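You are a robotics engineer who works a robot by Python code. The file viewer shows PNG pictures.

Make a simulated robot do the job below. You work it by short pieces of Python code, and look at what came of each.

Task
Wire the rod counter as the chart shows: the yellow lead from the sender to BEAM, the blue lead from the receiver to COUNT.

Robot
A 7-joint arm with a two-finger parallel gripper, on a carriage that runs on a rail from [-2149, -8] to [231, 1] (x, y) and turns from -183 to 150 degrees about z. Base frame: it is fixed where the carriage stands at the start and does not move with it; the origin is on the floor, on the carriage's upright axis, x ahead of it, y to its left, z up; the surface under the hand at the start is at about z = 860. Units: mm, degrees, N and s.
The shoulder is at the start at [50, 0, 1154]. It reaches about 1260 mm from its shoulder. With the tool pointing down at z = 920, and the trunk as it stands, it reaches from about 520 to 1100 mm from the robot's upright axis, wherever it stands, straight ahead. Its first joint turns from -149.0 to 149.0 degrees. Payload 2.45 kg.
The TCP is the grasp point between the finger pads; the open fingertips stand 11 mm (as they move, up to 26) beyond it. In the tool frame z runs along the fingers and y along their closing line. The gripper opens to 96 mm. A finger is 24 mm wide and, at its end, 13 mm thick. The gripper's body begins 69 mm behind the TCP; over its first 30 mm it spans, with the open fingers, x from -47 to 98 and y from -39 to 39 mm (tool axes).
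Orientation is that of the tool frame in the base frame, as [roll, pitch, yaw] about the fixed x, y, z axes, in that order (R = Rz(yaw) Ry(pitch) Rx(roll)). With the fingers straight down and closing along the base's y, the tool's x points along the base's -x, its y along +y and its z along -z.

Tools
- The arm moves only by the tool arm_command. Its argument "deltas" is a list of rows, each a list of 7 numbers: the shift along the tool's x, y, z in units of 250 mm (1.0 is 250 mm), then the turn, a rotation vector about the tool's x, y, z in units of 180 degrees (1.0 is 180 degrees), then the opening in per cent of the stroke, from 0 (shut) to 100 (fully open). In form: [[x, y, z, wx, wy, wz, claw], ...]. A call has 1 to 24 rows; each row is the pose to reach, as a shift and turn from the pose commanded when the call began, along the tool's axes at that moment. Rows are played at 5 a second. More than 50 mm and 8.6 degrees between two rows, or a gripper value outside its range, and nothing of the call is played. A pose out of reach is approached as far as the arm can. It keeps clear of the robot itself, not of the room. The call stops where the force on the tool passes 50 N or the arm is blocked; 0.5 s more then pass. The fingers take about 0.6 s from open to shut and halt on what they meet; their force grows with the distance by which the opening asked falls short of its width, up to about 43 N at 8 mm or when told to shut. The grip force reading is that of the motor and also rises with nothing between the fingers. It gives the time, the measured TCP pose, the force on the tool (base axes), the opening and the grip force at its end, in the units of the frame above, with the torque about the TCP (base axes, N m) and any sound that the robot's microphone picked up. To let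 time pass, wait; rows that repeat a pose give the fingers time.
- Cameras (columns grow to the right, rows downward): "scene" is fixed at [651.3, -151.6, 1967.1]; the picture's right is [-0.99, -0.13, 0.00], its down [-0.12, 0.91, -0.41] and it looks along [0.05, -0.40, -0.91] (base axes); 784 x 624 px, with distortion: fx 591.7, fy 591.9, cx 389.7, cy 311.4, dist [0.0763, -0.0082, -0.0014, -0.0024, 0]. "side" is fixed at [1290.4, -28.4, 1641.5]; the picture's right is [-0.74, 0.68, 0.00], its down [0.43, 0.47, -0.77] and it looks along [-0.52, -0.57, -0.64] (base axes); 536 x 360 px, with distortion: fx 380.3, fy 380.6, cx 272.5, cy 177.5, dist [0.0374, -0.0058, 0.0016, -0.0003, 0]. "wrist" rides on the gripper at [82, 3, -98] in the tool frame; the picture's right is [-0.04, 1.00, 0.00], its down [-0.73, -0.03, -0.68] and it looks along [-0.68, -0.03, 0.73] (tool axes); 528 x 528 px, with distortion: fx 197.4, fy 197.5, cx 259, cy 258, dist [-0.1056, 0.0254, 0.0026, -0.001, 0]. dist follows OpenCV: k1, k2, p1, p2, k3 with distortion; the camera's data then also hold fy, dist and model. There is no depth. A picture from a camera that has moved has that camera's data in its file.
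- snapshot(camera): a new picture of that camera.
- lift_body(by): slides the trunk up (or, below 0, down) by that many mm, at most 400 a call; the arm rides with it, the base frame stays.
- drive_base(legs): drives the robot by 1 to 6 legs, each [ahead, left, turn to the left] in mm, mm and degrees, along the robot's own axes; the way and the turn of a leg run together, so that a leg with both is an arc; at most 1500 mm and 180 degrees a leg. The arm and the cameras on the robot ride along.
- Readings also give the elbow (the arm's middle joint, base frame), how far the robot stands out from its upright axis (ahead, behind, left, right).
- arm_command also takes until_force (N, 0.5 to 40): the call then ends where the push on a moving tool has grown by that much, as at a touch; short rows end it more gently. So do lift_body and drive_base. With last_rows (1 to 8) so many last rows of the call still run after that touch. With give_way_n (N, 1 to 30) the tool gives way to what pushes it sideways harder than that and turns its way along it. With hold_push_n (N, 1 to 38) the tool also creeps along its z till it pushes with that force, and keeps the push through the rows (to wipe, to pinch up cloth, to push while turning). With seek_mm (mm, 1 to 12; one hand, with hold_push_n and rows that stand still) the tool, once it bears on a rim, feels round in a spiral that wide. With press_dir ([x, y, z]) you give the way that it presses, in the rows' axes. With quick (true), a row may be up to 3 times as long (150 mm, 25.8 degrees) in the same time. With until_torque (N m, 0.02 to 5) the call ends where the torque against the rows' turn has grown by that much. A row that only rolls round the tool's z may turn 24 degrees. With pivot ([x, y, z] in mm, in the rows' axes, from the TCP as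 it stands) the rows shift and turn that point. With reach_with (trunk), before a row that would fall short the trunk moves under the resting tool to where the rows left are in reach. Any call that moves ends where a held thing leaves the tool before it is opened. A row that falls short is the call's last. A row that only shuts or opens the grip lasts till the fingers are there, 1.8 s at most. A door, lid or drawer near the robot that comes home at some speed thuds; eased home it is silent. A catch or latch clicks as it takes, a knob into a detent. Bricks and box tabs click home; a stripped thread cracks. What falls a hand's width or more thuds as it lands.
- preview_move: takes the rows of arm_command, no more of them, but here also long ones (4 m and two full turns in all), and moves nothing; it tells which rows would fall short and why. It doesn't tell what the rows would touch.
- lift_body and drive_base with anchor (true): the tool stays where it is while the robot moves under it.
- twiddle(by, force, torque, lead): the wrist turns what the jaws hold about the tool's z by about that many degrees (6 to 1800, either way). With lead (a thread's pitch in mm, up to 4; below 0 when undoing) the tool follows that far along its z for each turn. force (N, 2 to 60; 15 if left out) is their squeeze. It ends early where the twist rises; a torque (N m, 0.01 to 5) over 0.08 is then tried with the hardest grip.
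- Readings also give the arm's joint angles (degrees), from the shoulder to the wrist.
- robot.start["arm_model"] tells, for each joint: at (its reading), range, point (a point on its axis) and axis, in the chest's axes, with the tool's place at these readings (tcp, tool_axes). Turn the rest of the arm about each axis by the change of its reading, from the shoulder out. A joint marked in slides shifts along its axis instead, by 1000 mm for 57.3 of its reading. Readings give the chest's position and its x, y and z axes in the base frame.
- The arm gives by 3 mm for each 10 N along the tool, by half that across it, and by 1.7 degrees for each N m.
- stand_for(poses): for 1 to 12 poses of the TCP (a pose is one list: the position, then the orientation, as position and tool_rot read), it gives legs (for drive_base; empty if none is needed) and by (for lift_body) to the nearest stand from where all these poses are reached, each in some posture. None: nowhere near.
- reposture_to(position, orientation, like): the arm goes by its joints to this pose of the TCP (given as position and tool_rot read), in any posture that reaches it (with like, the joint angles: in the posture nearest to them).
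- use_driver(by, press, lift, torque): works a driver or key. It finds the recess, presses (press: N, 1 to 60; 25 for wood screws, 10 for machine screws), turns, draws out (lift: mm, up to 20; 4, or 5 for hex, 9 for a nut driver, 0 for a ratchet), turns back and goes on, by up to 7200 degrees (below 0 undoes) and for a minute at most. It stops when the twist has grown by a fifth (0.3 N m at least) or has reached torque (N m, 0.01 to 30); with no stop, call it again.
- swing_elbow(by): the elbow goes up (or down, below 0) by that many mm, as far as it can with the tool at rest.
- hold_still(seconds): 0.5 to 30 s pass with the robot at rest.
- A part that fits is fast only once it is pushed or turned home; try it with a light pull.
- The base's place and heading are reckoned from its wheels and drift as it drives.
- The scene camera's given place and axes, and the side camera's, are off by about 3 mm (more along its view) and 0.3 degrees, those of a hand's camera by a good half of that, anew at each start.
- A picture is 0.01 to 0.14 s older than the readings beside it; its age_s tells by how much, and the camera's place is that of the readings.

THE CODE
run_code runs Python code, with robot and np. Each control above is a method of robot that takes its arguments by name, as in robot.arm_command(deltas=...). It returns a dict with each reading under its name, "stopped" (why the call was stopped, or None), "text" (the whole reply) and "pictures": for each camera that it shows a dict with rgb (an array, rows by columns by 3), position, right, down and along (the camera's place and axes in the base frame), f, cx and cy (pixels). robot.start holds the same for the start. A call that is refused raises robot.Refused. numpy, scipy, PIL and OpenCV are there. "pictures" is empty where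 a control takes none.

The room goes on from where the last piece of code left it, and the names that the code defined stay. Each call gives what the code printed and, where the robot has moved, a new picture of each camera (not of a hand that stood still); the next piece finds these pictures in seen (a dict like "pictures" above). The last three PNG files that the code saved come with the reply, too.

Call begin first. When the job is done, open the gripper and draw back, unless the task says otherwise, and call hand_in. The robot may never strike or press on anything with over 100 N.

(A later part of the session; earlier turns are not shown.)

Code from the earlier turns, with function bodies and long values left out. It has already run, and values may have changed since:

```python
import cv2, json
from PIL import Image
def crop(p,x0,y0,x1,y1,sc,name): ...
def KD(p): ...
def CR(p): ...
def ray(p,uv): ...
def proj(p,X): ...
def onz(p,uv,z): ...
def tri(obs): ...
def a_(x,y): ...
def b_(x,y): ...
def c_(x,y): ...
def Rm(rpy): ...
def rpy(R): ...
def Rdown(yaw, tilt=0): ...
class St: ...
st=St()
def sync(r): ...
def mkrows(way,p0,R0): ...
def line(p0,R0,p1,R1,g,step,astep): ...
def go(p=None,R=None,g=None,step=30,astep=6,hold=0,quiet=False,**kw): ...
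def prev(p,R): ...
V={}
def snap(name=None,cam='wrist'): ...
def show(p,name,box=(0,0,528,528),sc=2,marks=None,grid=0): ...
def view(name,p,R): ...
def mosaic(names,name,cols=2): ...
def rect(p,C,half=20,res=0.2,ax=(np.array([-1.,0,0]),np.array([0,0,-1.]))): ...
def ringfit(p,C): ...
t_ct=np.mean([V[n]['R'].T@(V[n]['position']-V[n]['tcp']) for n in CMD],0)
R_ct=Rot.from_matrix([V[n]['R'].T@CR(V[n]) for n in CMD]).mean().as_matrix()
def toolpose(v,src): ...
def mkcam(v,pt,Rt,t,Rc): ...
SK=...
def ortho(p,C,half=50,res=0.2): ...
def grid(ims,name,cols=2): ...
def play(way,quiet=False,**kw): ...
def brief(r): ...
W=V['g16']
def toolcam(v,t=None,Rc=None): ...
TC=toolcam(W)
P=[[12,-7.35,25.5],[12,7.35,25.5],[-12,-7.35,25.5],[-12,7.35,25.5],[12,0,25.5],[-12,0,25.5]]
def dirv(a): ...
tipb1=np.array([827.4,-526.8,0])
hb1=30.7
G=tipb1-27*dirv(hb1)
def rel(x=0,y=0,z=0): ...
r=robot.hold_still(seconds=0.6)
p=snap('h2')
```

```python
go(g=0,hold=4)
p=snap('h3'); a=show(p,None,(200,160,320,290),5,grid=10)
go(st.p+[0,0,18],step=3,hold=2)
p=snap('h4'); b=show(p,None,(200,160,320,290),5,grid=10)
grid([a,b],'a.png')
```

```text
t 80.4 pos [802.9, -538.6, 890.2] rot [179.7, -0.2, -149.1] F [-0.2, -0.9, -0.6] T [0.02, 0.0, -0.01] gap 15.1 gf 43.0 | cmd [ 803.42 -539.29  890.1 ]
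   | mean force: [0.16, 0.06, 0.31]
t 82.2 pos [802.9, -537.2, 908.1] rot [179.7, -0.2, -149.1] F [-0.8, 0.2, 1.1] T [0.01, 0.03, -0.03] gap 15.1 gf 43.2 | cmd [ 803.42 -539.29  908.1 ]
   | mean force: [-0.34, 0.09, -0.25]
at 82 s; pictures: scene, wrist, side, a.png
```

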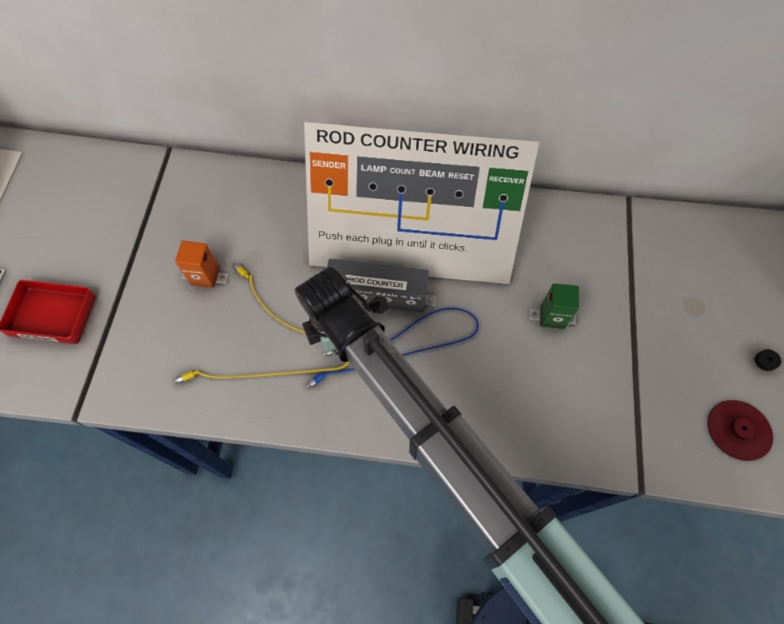

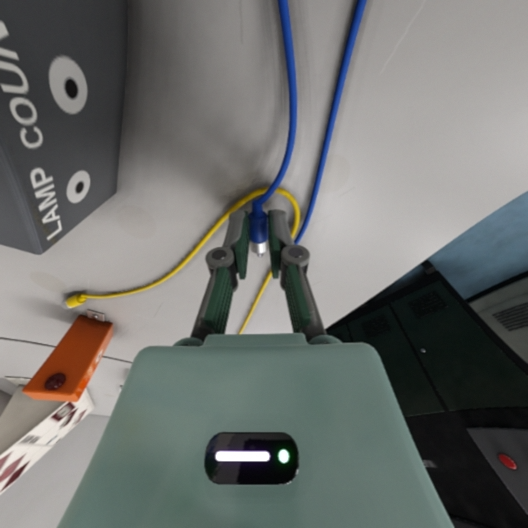

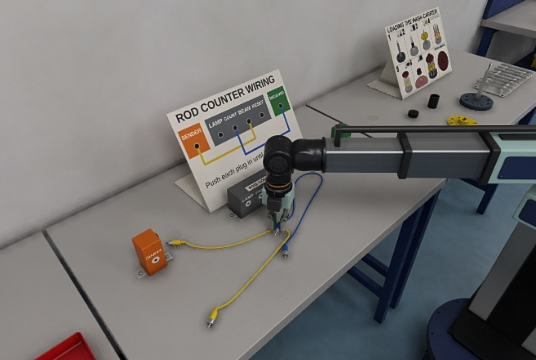

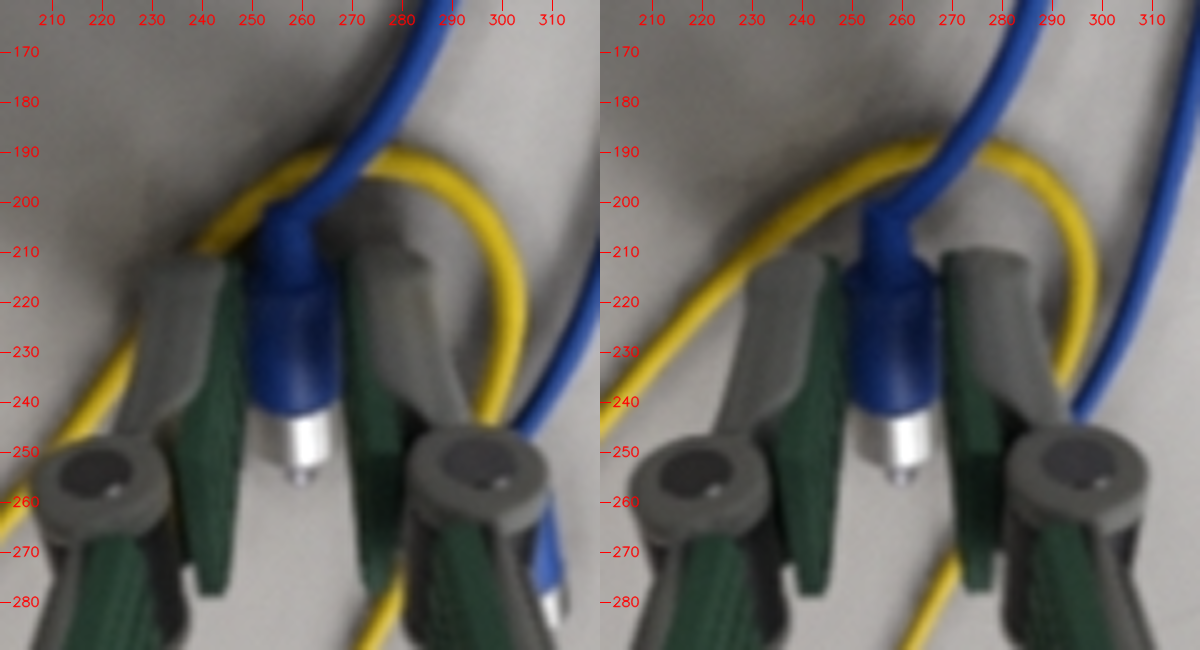

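```python
A=snap('sc1','scene')
r=robot.hold_still(seconds=3);brief(r)
B=snap('sc2','scene')
grid([show(A,None,(150,230,560,420),2.5),show(B,None,(150,230,560,420),2.5)],'a.png',1)
```

```text
t 88.1 pos [802.9, -537.1, 908.1] rot [179.7, -0.2, -149.1] F [-0.1, -0.2, 0.2] T [-0.02, 0.02, -0.03] gap 15.1 gf 43.3 | cmd [ 803.42 -539.29  908.1 ]
   | mean force: [0.0, -0.12, -0.2]
at 88 s; pictures: scene, wrist, side, a.png
```

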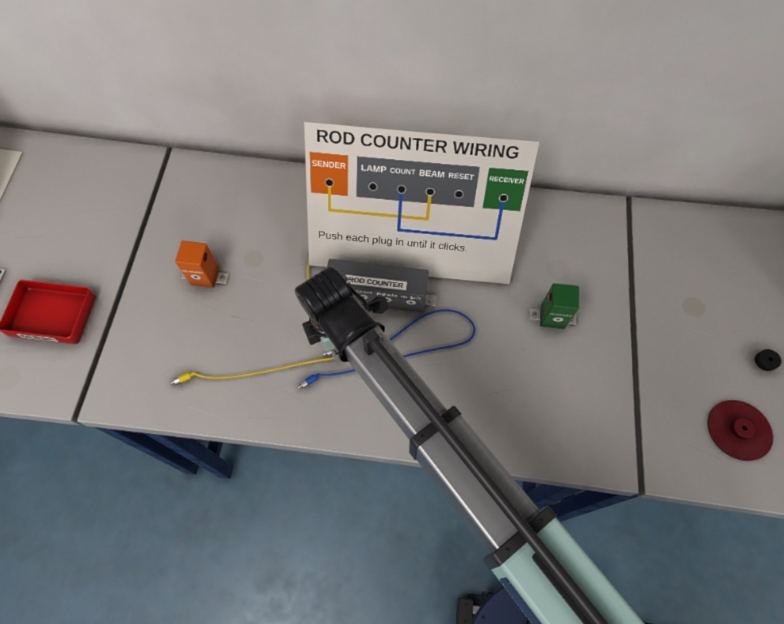

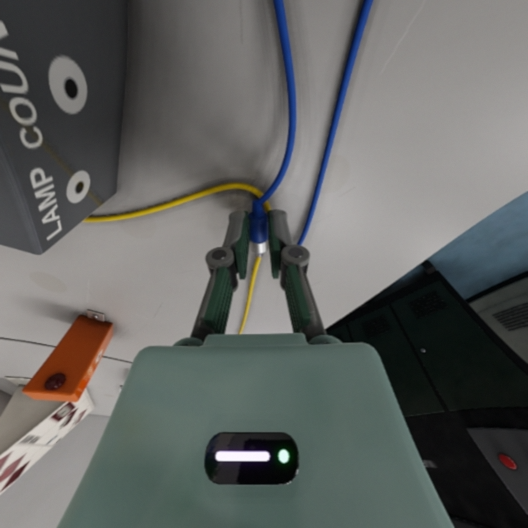

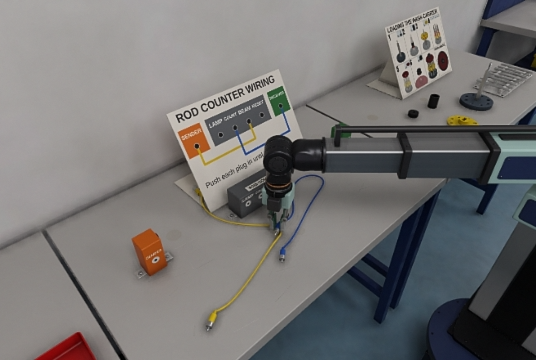

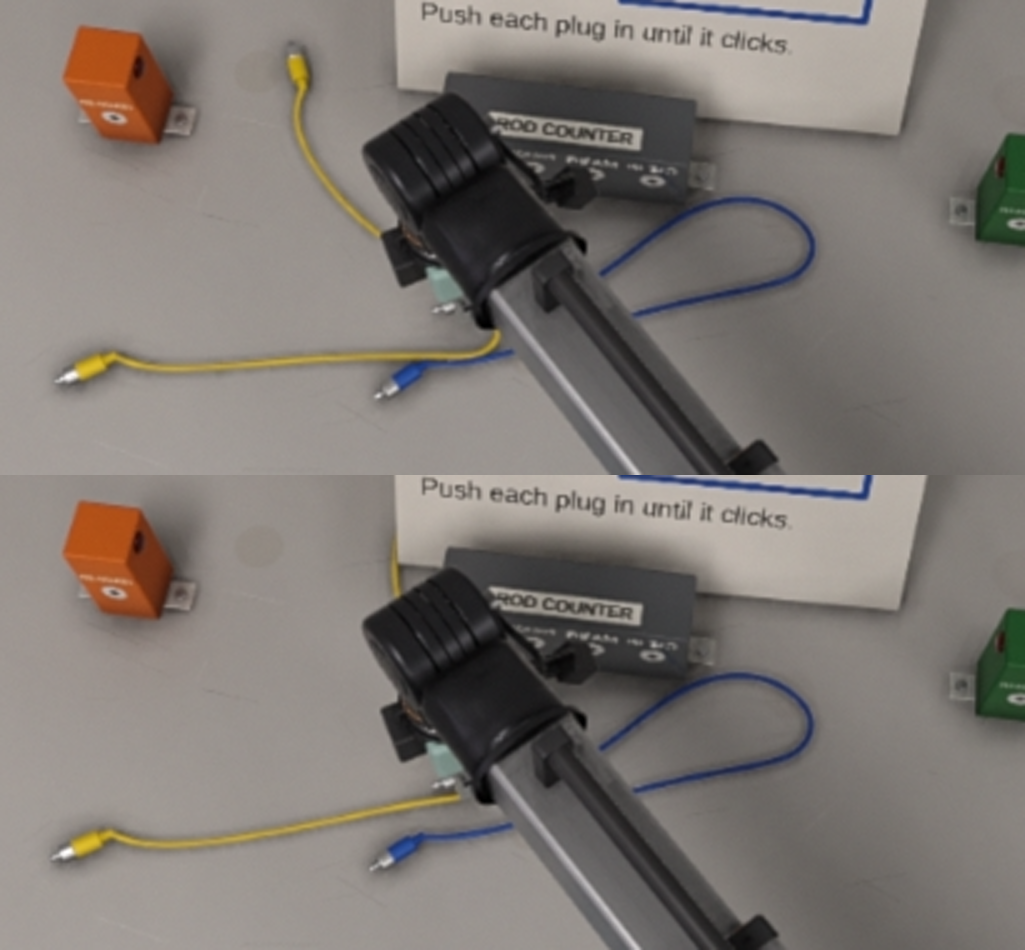

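```python
A=snap('sc3','scene'); D=snap('sd3','side')
grid([show(V['sc2'],None,(150,230,560,420),2.5),show(A,None,(150,230,560,420),2.5)],'a.png',1)
show(D,'b.png',(150,150,330,345),5)
r=robot.hold_still(seconds=0.5);brief(r)
```

```text
t 92.3 pos [802.9, -537.2, 908.1] rot [179.7, -0.2, -149.1] F [-0.1, -0.2, 0.5] T [-0.02, -0.03, 0.01] gap 15.1 gf 42.7 | cmd [ 803.42 -539.29  908.1 ]
   | mean force: [-0.25, -0.09, -0.12]
at 92 s; pictures: scene, wrist, side, a.png, b.png
```

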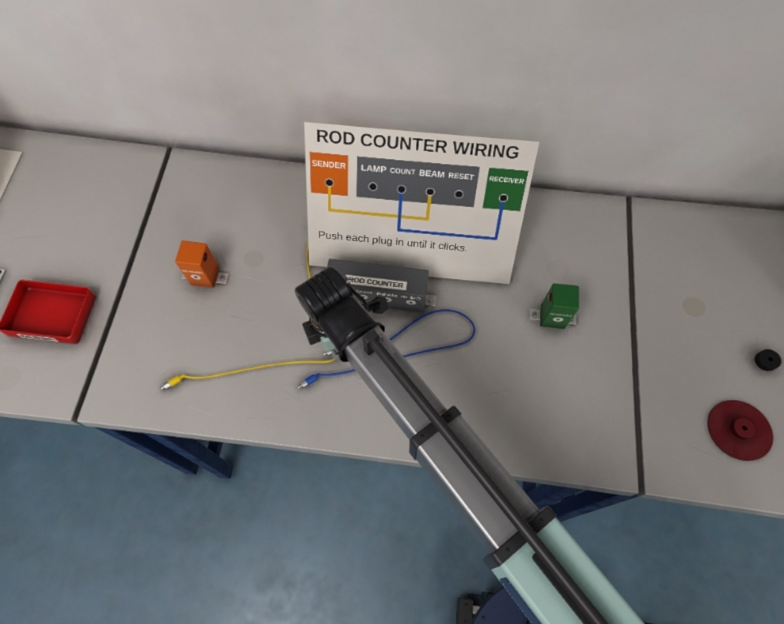

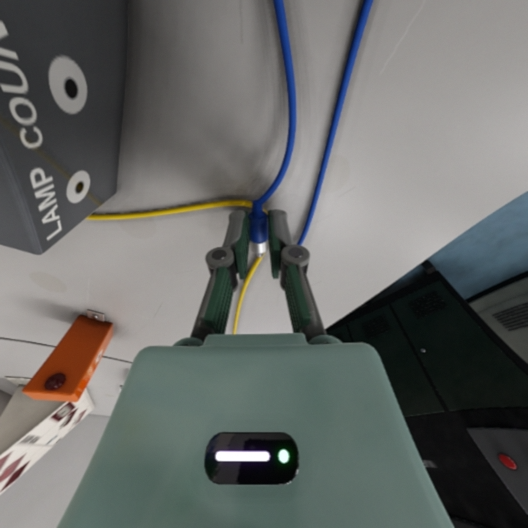

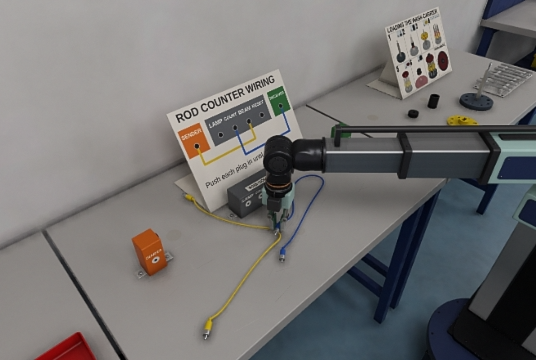

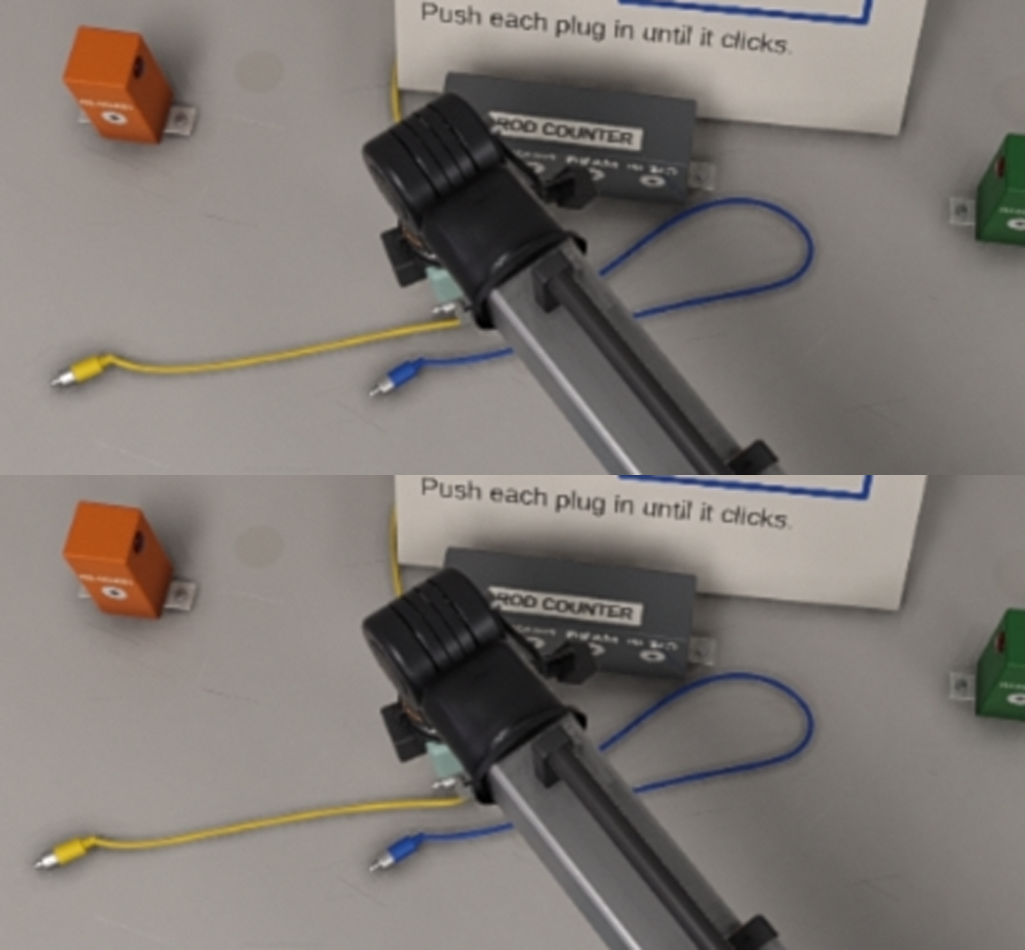

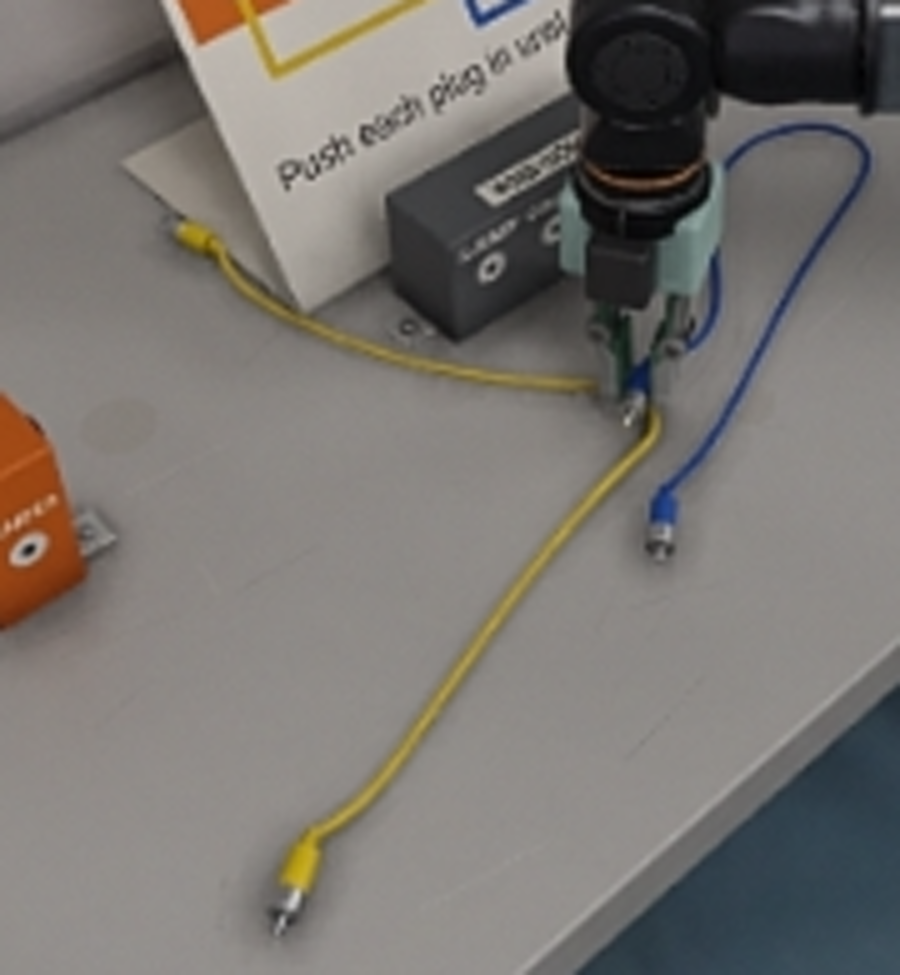

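```python
def path(wps,step=30,astep=6,hold=0,g=None,**kw):
    way=[];p,R=st.p,st.R
    for q,Rq in wps:
        q=np.array(q,float); way+=line(p,R,q,Rq,st.g if g is None else g,step,astep); p,R=q,Rq
    return play(way+[way[-1]]*hold,**kw)
A=snap('sc4','scene')
r=path([([780,-555,925],Rdown(198)),([720,-580,925],Rdown(170)),([600,-600,925],Rdown(125))],step=22,astep=6,quiet=True)
B=r['pictures']['scene']
r=path([([480,-590,925],Rdown(100)),([385,-595,928],Rdown(90))],step=22,hold=1)
C=r['pictures']['scene']
grid([show(x,None,(110,230,620,470),1.6) for x in (A,B,C)],'a.png',1)
```

```text
Traceback (most recent call last):
  File "code18", line 9, in <module>
    B=r['pictures']['scene']
      ~~~~~~~~~~~~~^^^^^^^^^
KeyError: 'scene'
at 96 s; pictures: scene, wrist, side
```

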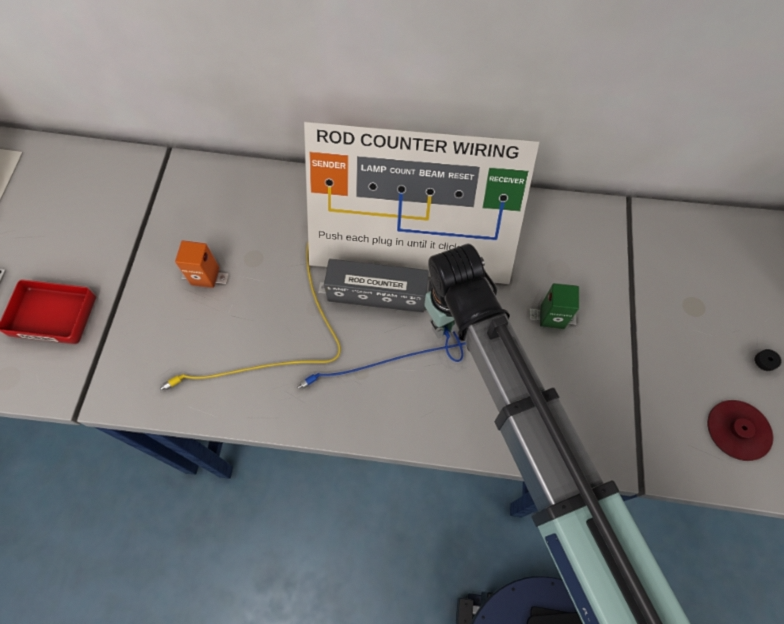

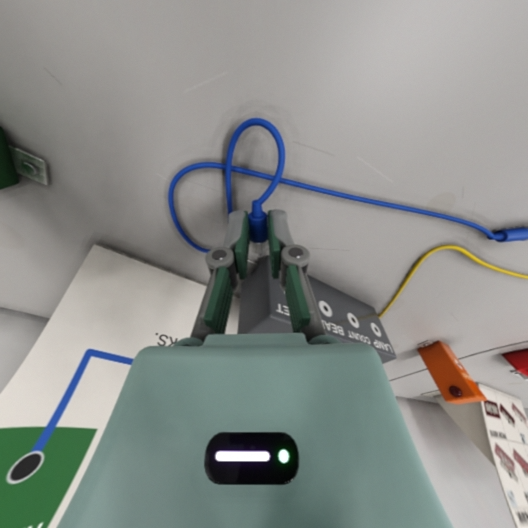

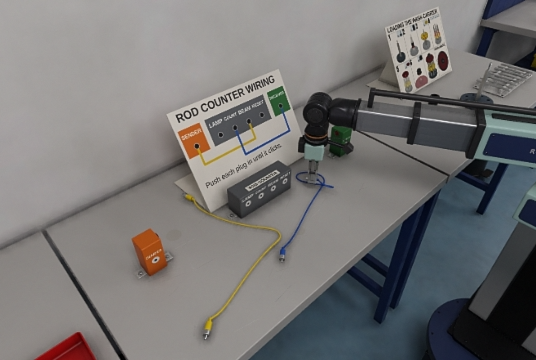

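```python
r=path([([480,-590,925],Rdown(100)),([385,-590,928],Rdown(90))],step=15,hold=2)
p=snap('i0'); show(p,'a.png',(200,160,320,320),6,grid=10)
```

```text
t 99.9 pos [385.6, -590.5, 928.6] rot [-180.0, -0.1, 90.1] F [-0.3, 0.0, 0.4] T [0.01, 0.0, -0.01] gap 15.1 gf 42.6 | cmd [ 385. -590.  928.]
   | mean force: [-0.8, 0.37, -0.02]
at 100 s; pictures: scene, wrist, side, a.png
```

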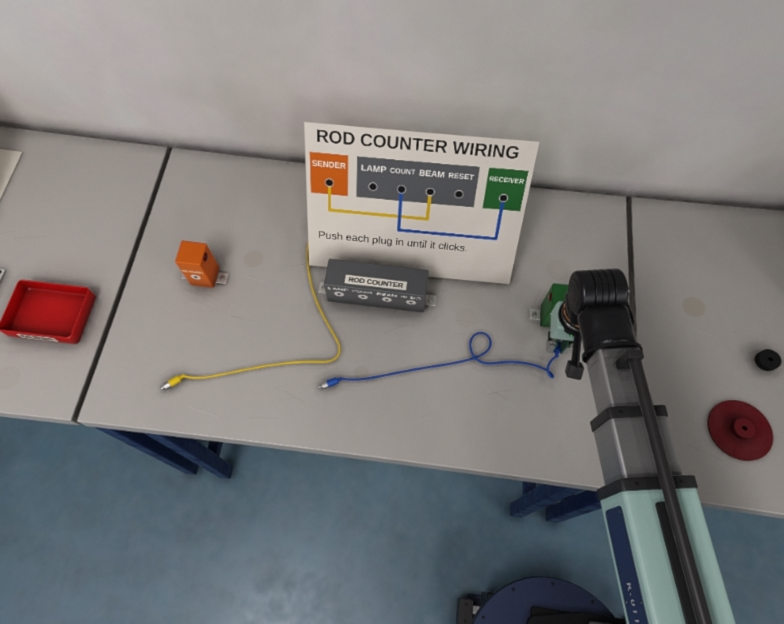

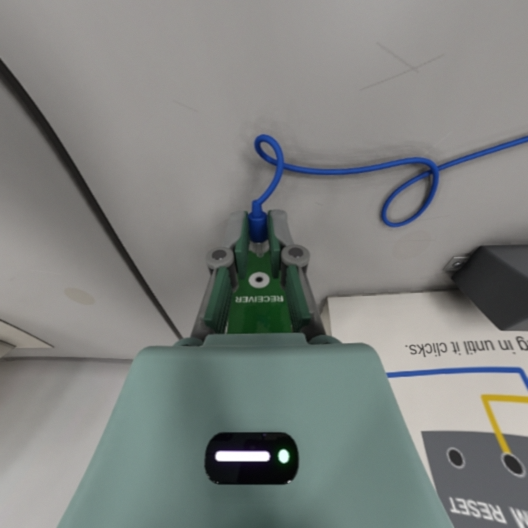

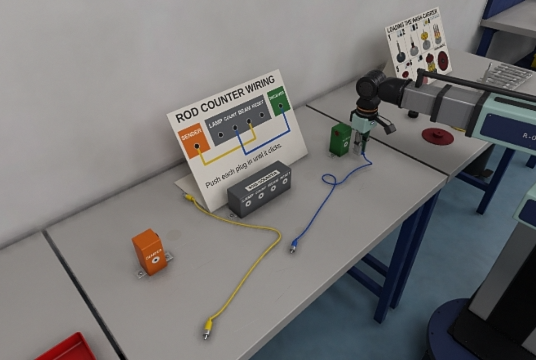

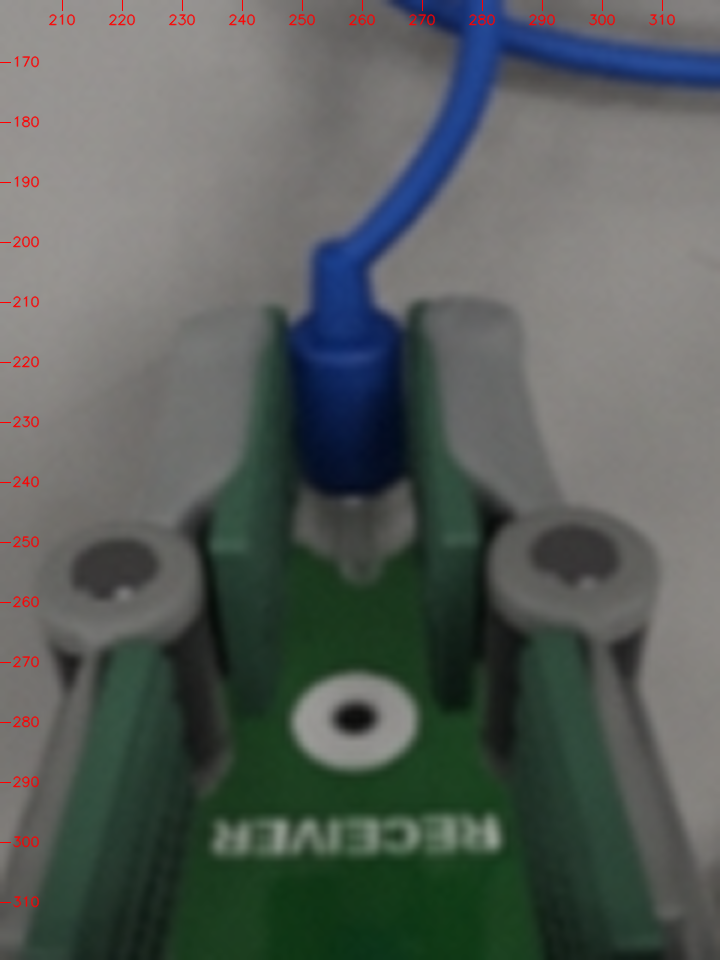

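```python
def circ(c,ax,r,n=40):
    ax=ax/np.linalg.norm(ax); u=np.cross(ax,[0,1,0.001]); u/=np.linalg.norm(u); v=np.cross(ax,u)
    a=np.linspace(0,2*np.pi,n); return c+r*(np.outer(np.cos(a),u)+np.outer(np.sin(a),v))
def plugcurves(tip,back):
    # back: unit vector from the tip to the lead
    return [circ(tip+back*s_,back,r_) for s_,r_ in [(0.7,1.5),(8,6.5),(18,6.8),(38,6.8),(47,2.8)]]
def draw(p,cam,curves,box,sc,name=None):
    im=show(p,None,box,sc,grid=10).copy()
    for c in curves:
        uv=proj(cam,c); q=((uv-np.array(box[:2])+.5)*sc-.5).round().astype(np.int32)
        cv2.polylines(im,[q],False,(255,0,255),1,cv2.LINE_AA)
    if name: Image.fromarray(im).save(name)
    return im
p=V['i0']
print('tip on z=23.3:',onz(TC,(259.7,256.0),23.3))
tip=np.array([-28.,0.3,23.3])
a=draw(p,TC,plugcurves(tip,np.array([1.,0,0])),(230,190,290,295),9)
b=draw(V['h4'],TC,plugcurves(tip,np.array([1.,0,0])),(230,190,290,295),9)
grid([a,b],'a.png')
X,uv,rad,e,im=ringfit(p,SK['recv']); print(X,uv,rad)
o,d=ray(TC,uv); print('ring in tool at x=-58.3', o+d*(-58.3-o[0])/d[0])
```

```text
tip on z=23.3: [-28.62   0.32  23.3 ]
[ 384.44 -648.7   903.93] [258.66 279.48] 9.849045965436916
ring in tool at x=-58.3 [-58.3   -1.78  23.5 ]
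at 100 s; pictures: a.png
```

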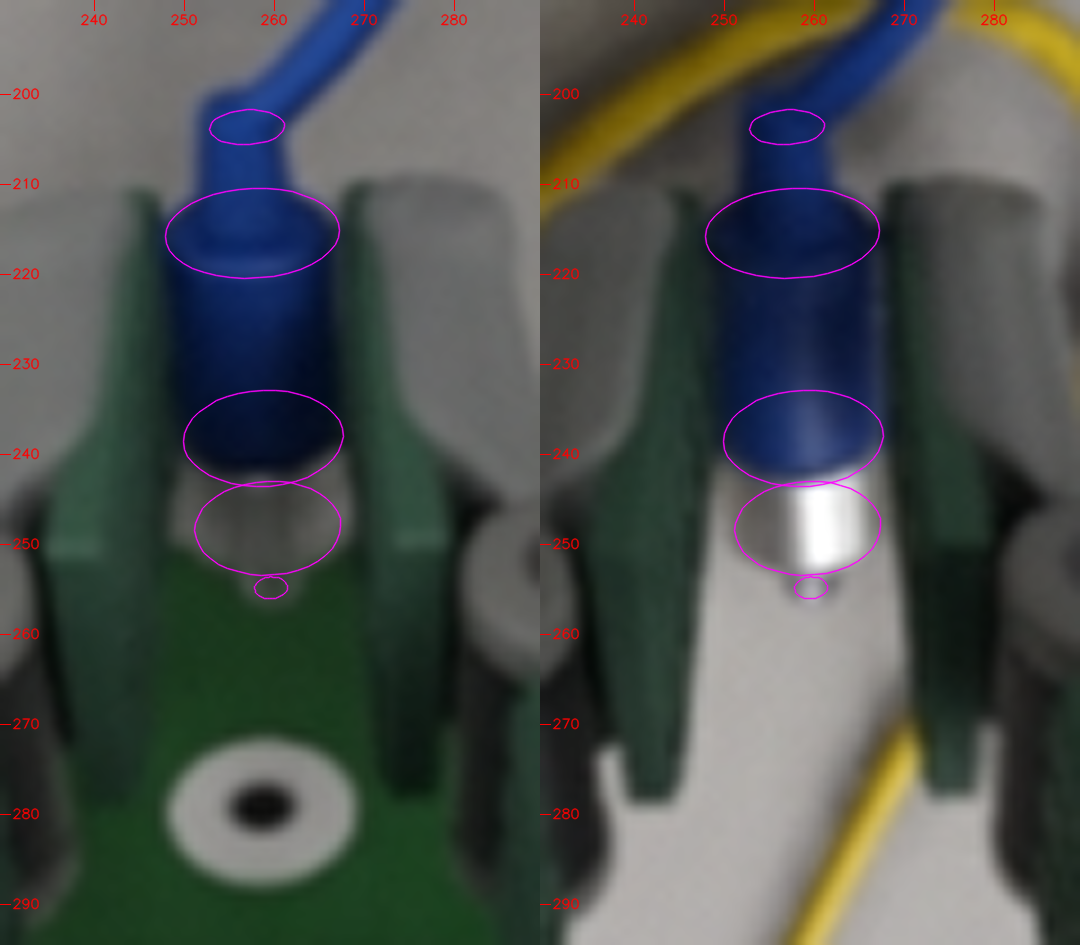

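```python
def ringtool(p,key,xs):
    X,uv,rad,e,im=ringfit(p,SK[key]); o,d=ray(TC,uv); return o+d*(xs-o[0])/d[0],uv
go([383.2,-616,928],step=6,hold=3)
p=snap('i1'); draw(p,TC,plugcurves(np.array([-27.2,0.3,23.3]),np.array([1.,0,0])),(230,220,290,290),12,'a.png')
show(p,'b.png',(230,220,290,290),12,grid=10)
for x in (-32,-33,-34): print(x,proj(TC,[[x,0.2,23.3]]))
```

```text
t 102.0 pos [383.2, -617.9, 928.5] rot [-179.8, -0.1, 90.1] F [-0.2, -0.1, 0.5] T [0.03, 0.01, 0.01] gap 15.1 gf 42.8 | cmd [ 383.2 -616.   928. ]
   | mean force: [0.19, -0.15, -0.01]
-32 [[259.71 258.98]]
-33 [[259.76 259.84]]
-34 [[259.8 260.7]]
at 102 s; pictures: scene, wrist, side, a.png, b.png
```

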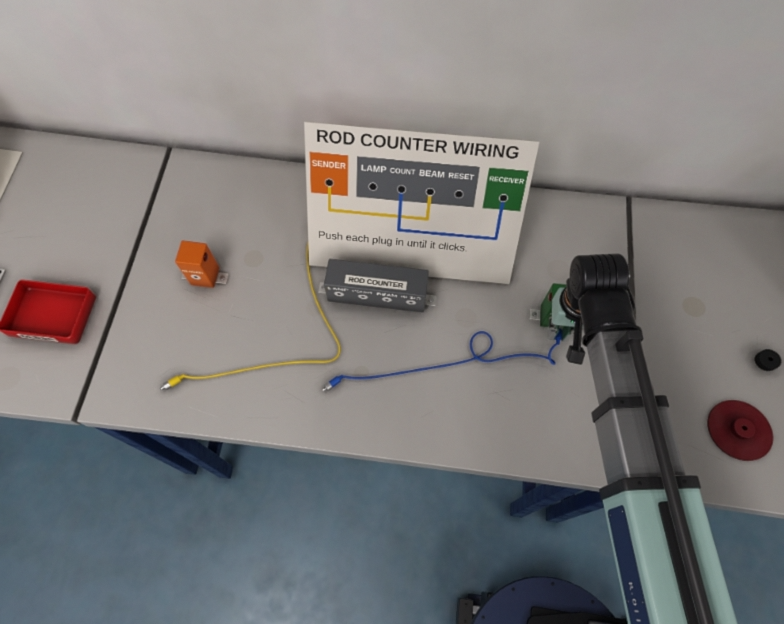

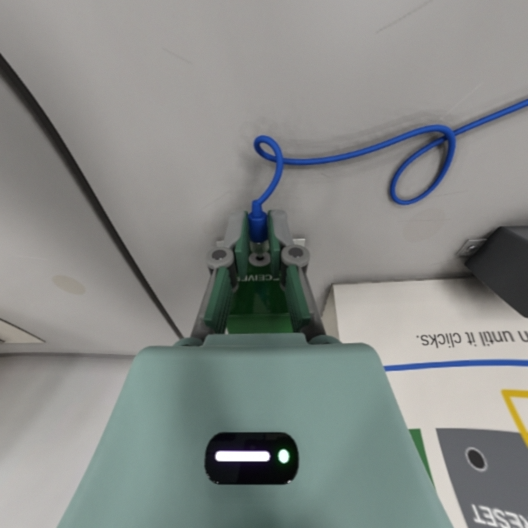

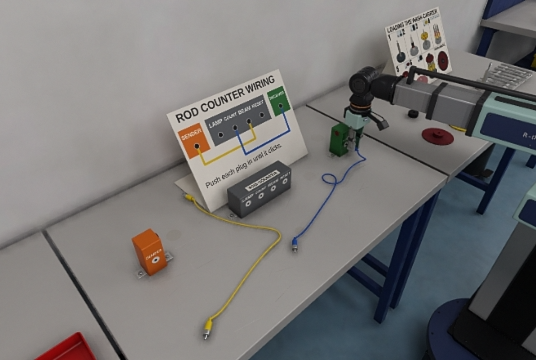

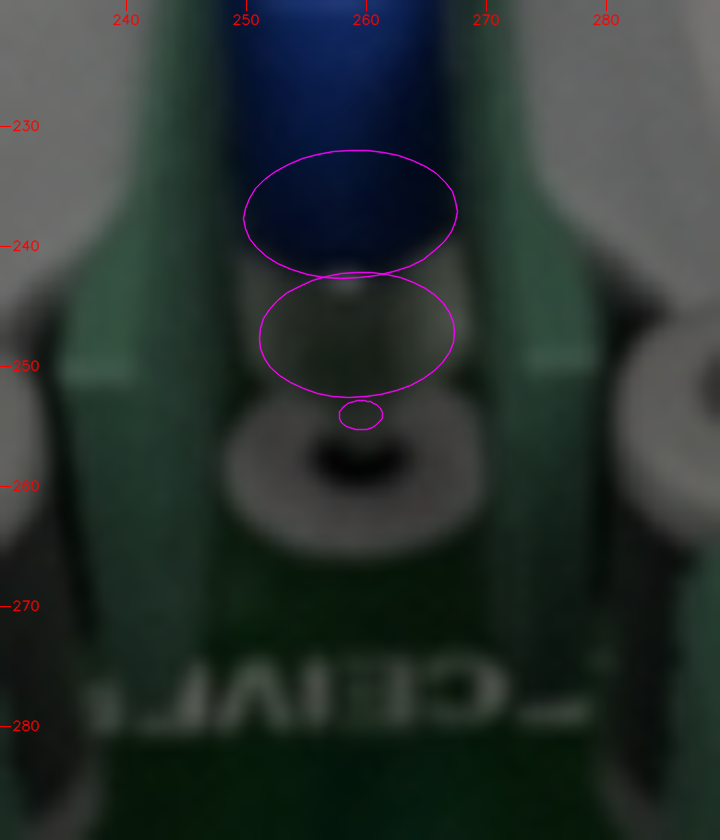

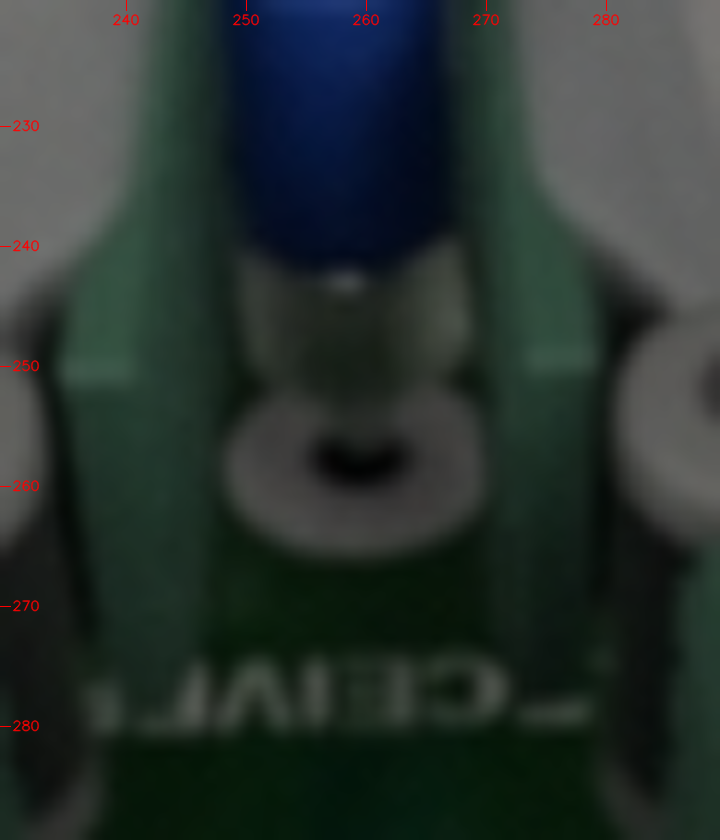

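```python
r=go(st.p+[0,-14,0],step=0.7,until_force=5)
r=robot.hold_still(seconds=0.6);brief(r);st.last=r
p=snap('i2'); 
def bright(p,k=2.0):
    q=dict(p); q['rgb']=(255*(p['rgb']/255.)**(1/k)).astype(np.uint8); return q
show(bright(p,1.6),'b.png',(225,195,295,285),10,grid=10)
```

```text
t 105.0 pos [383.9, -621.3, 928.7] rot [-179.8, -0.1, 90.1] F [-1.0, 1.0, -0.4] T [-0.01, 0.0, -0.07] gap 15.1 gf 42.9 | cmd [ 383.2 -621.3  928. ]
   | stopped in row 12: the force on the tool changed by as much as was asked; the commanded pose now lies on the row's line, as far along as the tool got
t 105.6 pos [383.8, -621.3, 928.6] rot [-179.8, 0.1, 90.2] F [0.2, -0.7, 2.0] T [-0.09, 0.0, 0.01] gap 15.1 gf 42.6 | cmd [ 383.2 -621.3  928. ]
   | mean force: [-0.4, 0.26, 1.06]
at 106 s; pictures: scene, wrist, side, b.png
```

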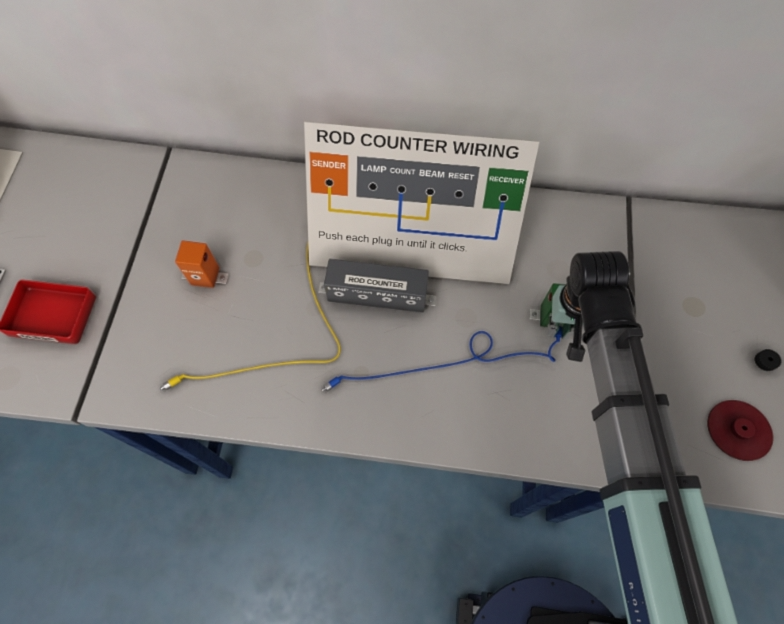

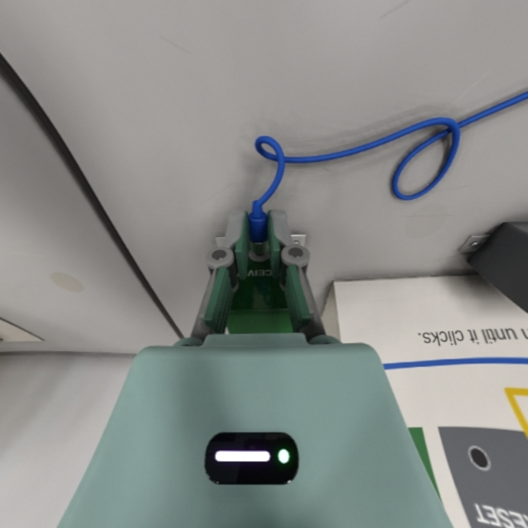

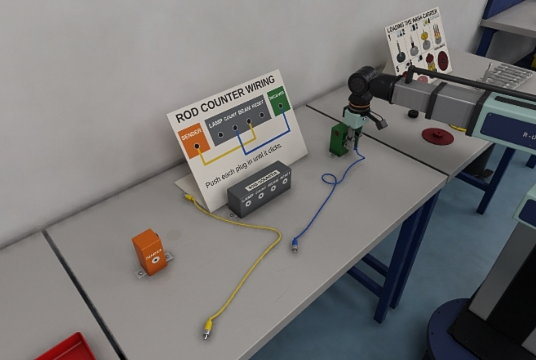

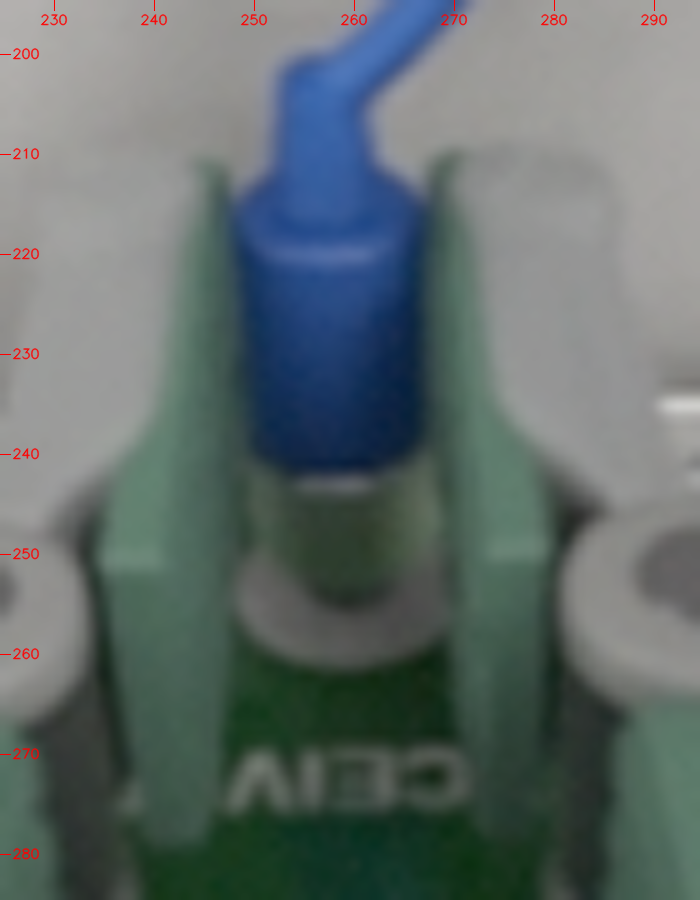

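```python
r=go(st.p+[0,-12,0.3],step=0.6,until_force=14)
r=robot.hold_still(seconds=0.6);brief(r);st.last=r
p=snap('i3'); show(bright(p,1.6),'b.png',(225,195,295,285),10,grid=10)
```

```text
t 110.0 pos [384.2, -627.4, 928.4] rot [-179.6, -1.0, 90.1] F [-1.9, 11.8, -1.1] T [0.3, 0.02, -0.06] gap 15.1 gf 42.4 | cmd [ 383.2 -633.3  928.3]
   | heard: snap
t 110.6 pos [384.2, -627.3, 928.4] rot [-179.6, -0.9, 90.1] F [-1.6, 12.1, -0.2] T [0.24, 0.05, -0.05] gap 15.1 gf 42.6 | cmd [ 383.2 -633.3  928.3]
   | mean force: [-1.88, 12.98, -0.59]
at 111 s; pictures: scene, wrist, side, b.png
```

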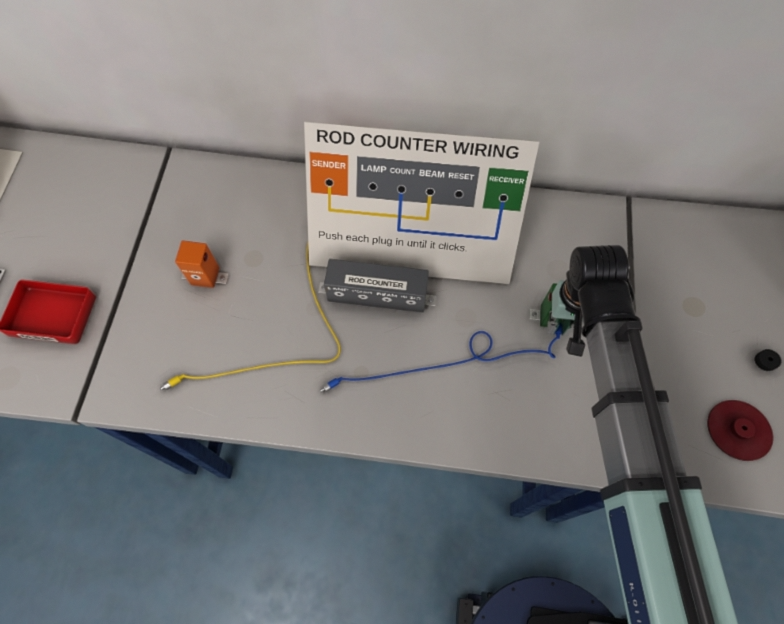

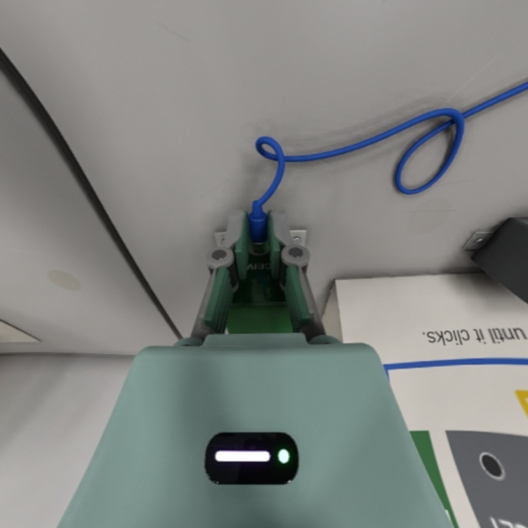

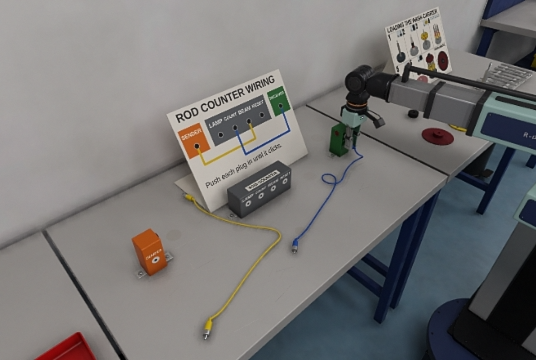

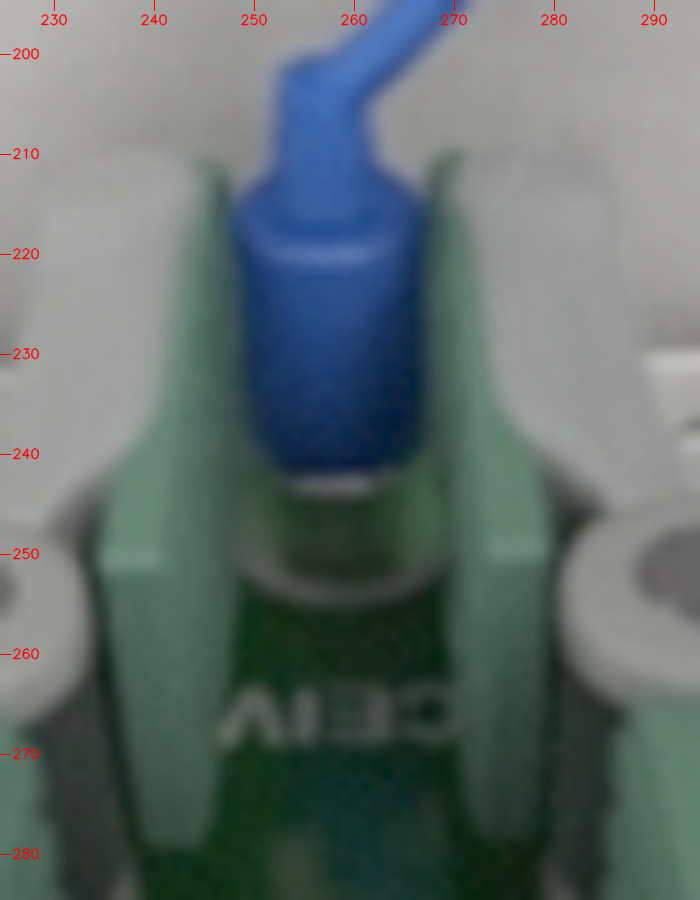

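```python
go([383.6,-628.5,928.3],step=1,hold=4)
go([383.6,-626.5,928.3],step=1,hold=4)
p=snap('i4'); a=show(bright(p,1.6),None,(225,195,295,285),7,grid=10)
go([383.6,-629,928.3],step=1,hold=3)
go(g=36,hold=3)
go(st.p+[0,0,30],step=6,hold=1,quiet=True)
go(st.p+[0,20,30],step=10,hold=2)
p=snap('i5'); b=show(bright(p,1.6),None,(225,180,295,270),7,grid=10)
grid([a,b],'a.png')
```

```text
t 112.5 pos [384.2, -627.1, 928.1] rot [-179.8, -0.4, 90.1] F [-0.5, 2.1, -0.2] T [0.1, 0.0, 0.0] gap 15.1 gf 42.7 | cmd [ 383.6 -628.5  928.3]
   | mean force: [-0.59, 2.7, 0.2]
t 113.8 pos [384.1, -627.0, 928.0] rot [-179.7, -0.1, 90.1] F [0.6, 1.0, -0.4] T [-0.01, 0.01, 0.0] gap 15.1 gf 43.1 | cmd [ 383.6 -626.5  928.3]
   | mean force: [-0.22, 0.49, 0.04]
t 115.1 pos [384.1, -627.1, 928.0] rot [-179.7, -0.2, 90.1] F [-0.1, 2.6, 0.2] T [0.0, 0.0, 0.05] gap 15.1 gf 42.4 | cmd [ 383.6 -629.   928.3]
   | mean force: [-0.08, 2.26, -0.28]
t 116.3 pos [384.8, -629.1, 928.2] rot [-179.7, -0.2, 90.1] F [-0.5, 0.2, 0.4] T [0.02, -0.02, -0.01] gap 34.7 gf 0.1 | cmd [ 383.6 -629.   928.3]
   | mean force: [-0.17, 0.37, 0.09]
t 119.0 pos [386.1, -610.0, 989.1] rot [-179.7, -0.2, 90.1] F [-0.7, -0.3, -0.2] T [0.01, 0.0, 0.0] gap 34.7 gf 0.1 | cmd [ 383.6 -609.   988.3]
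   | mean force: [0.08, 0.59, -0.12]
at 119 s; pictures: scene, wrist, side, a.png
```

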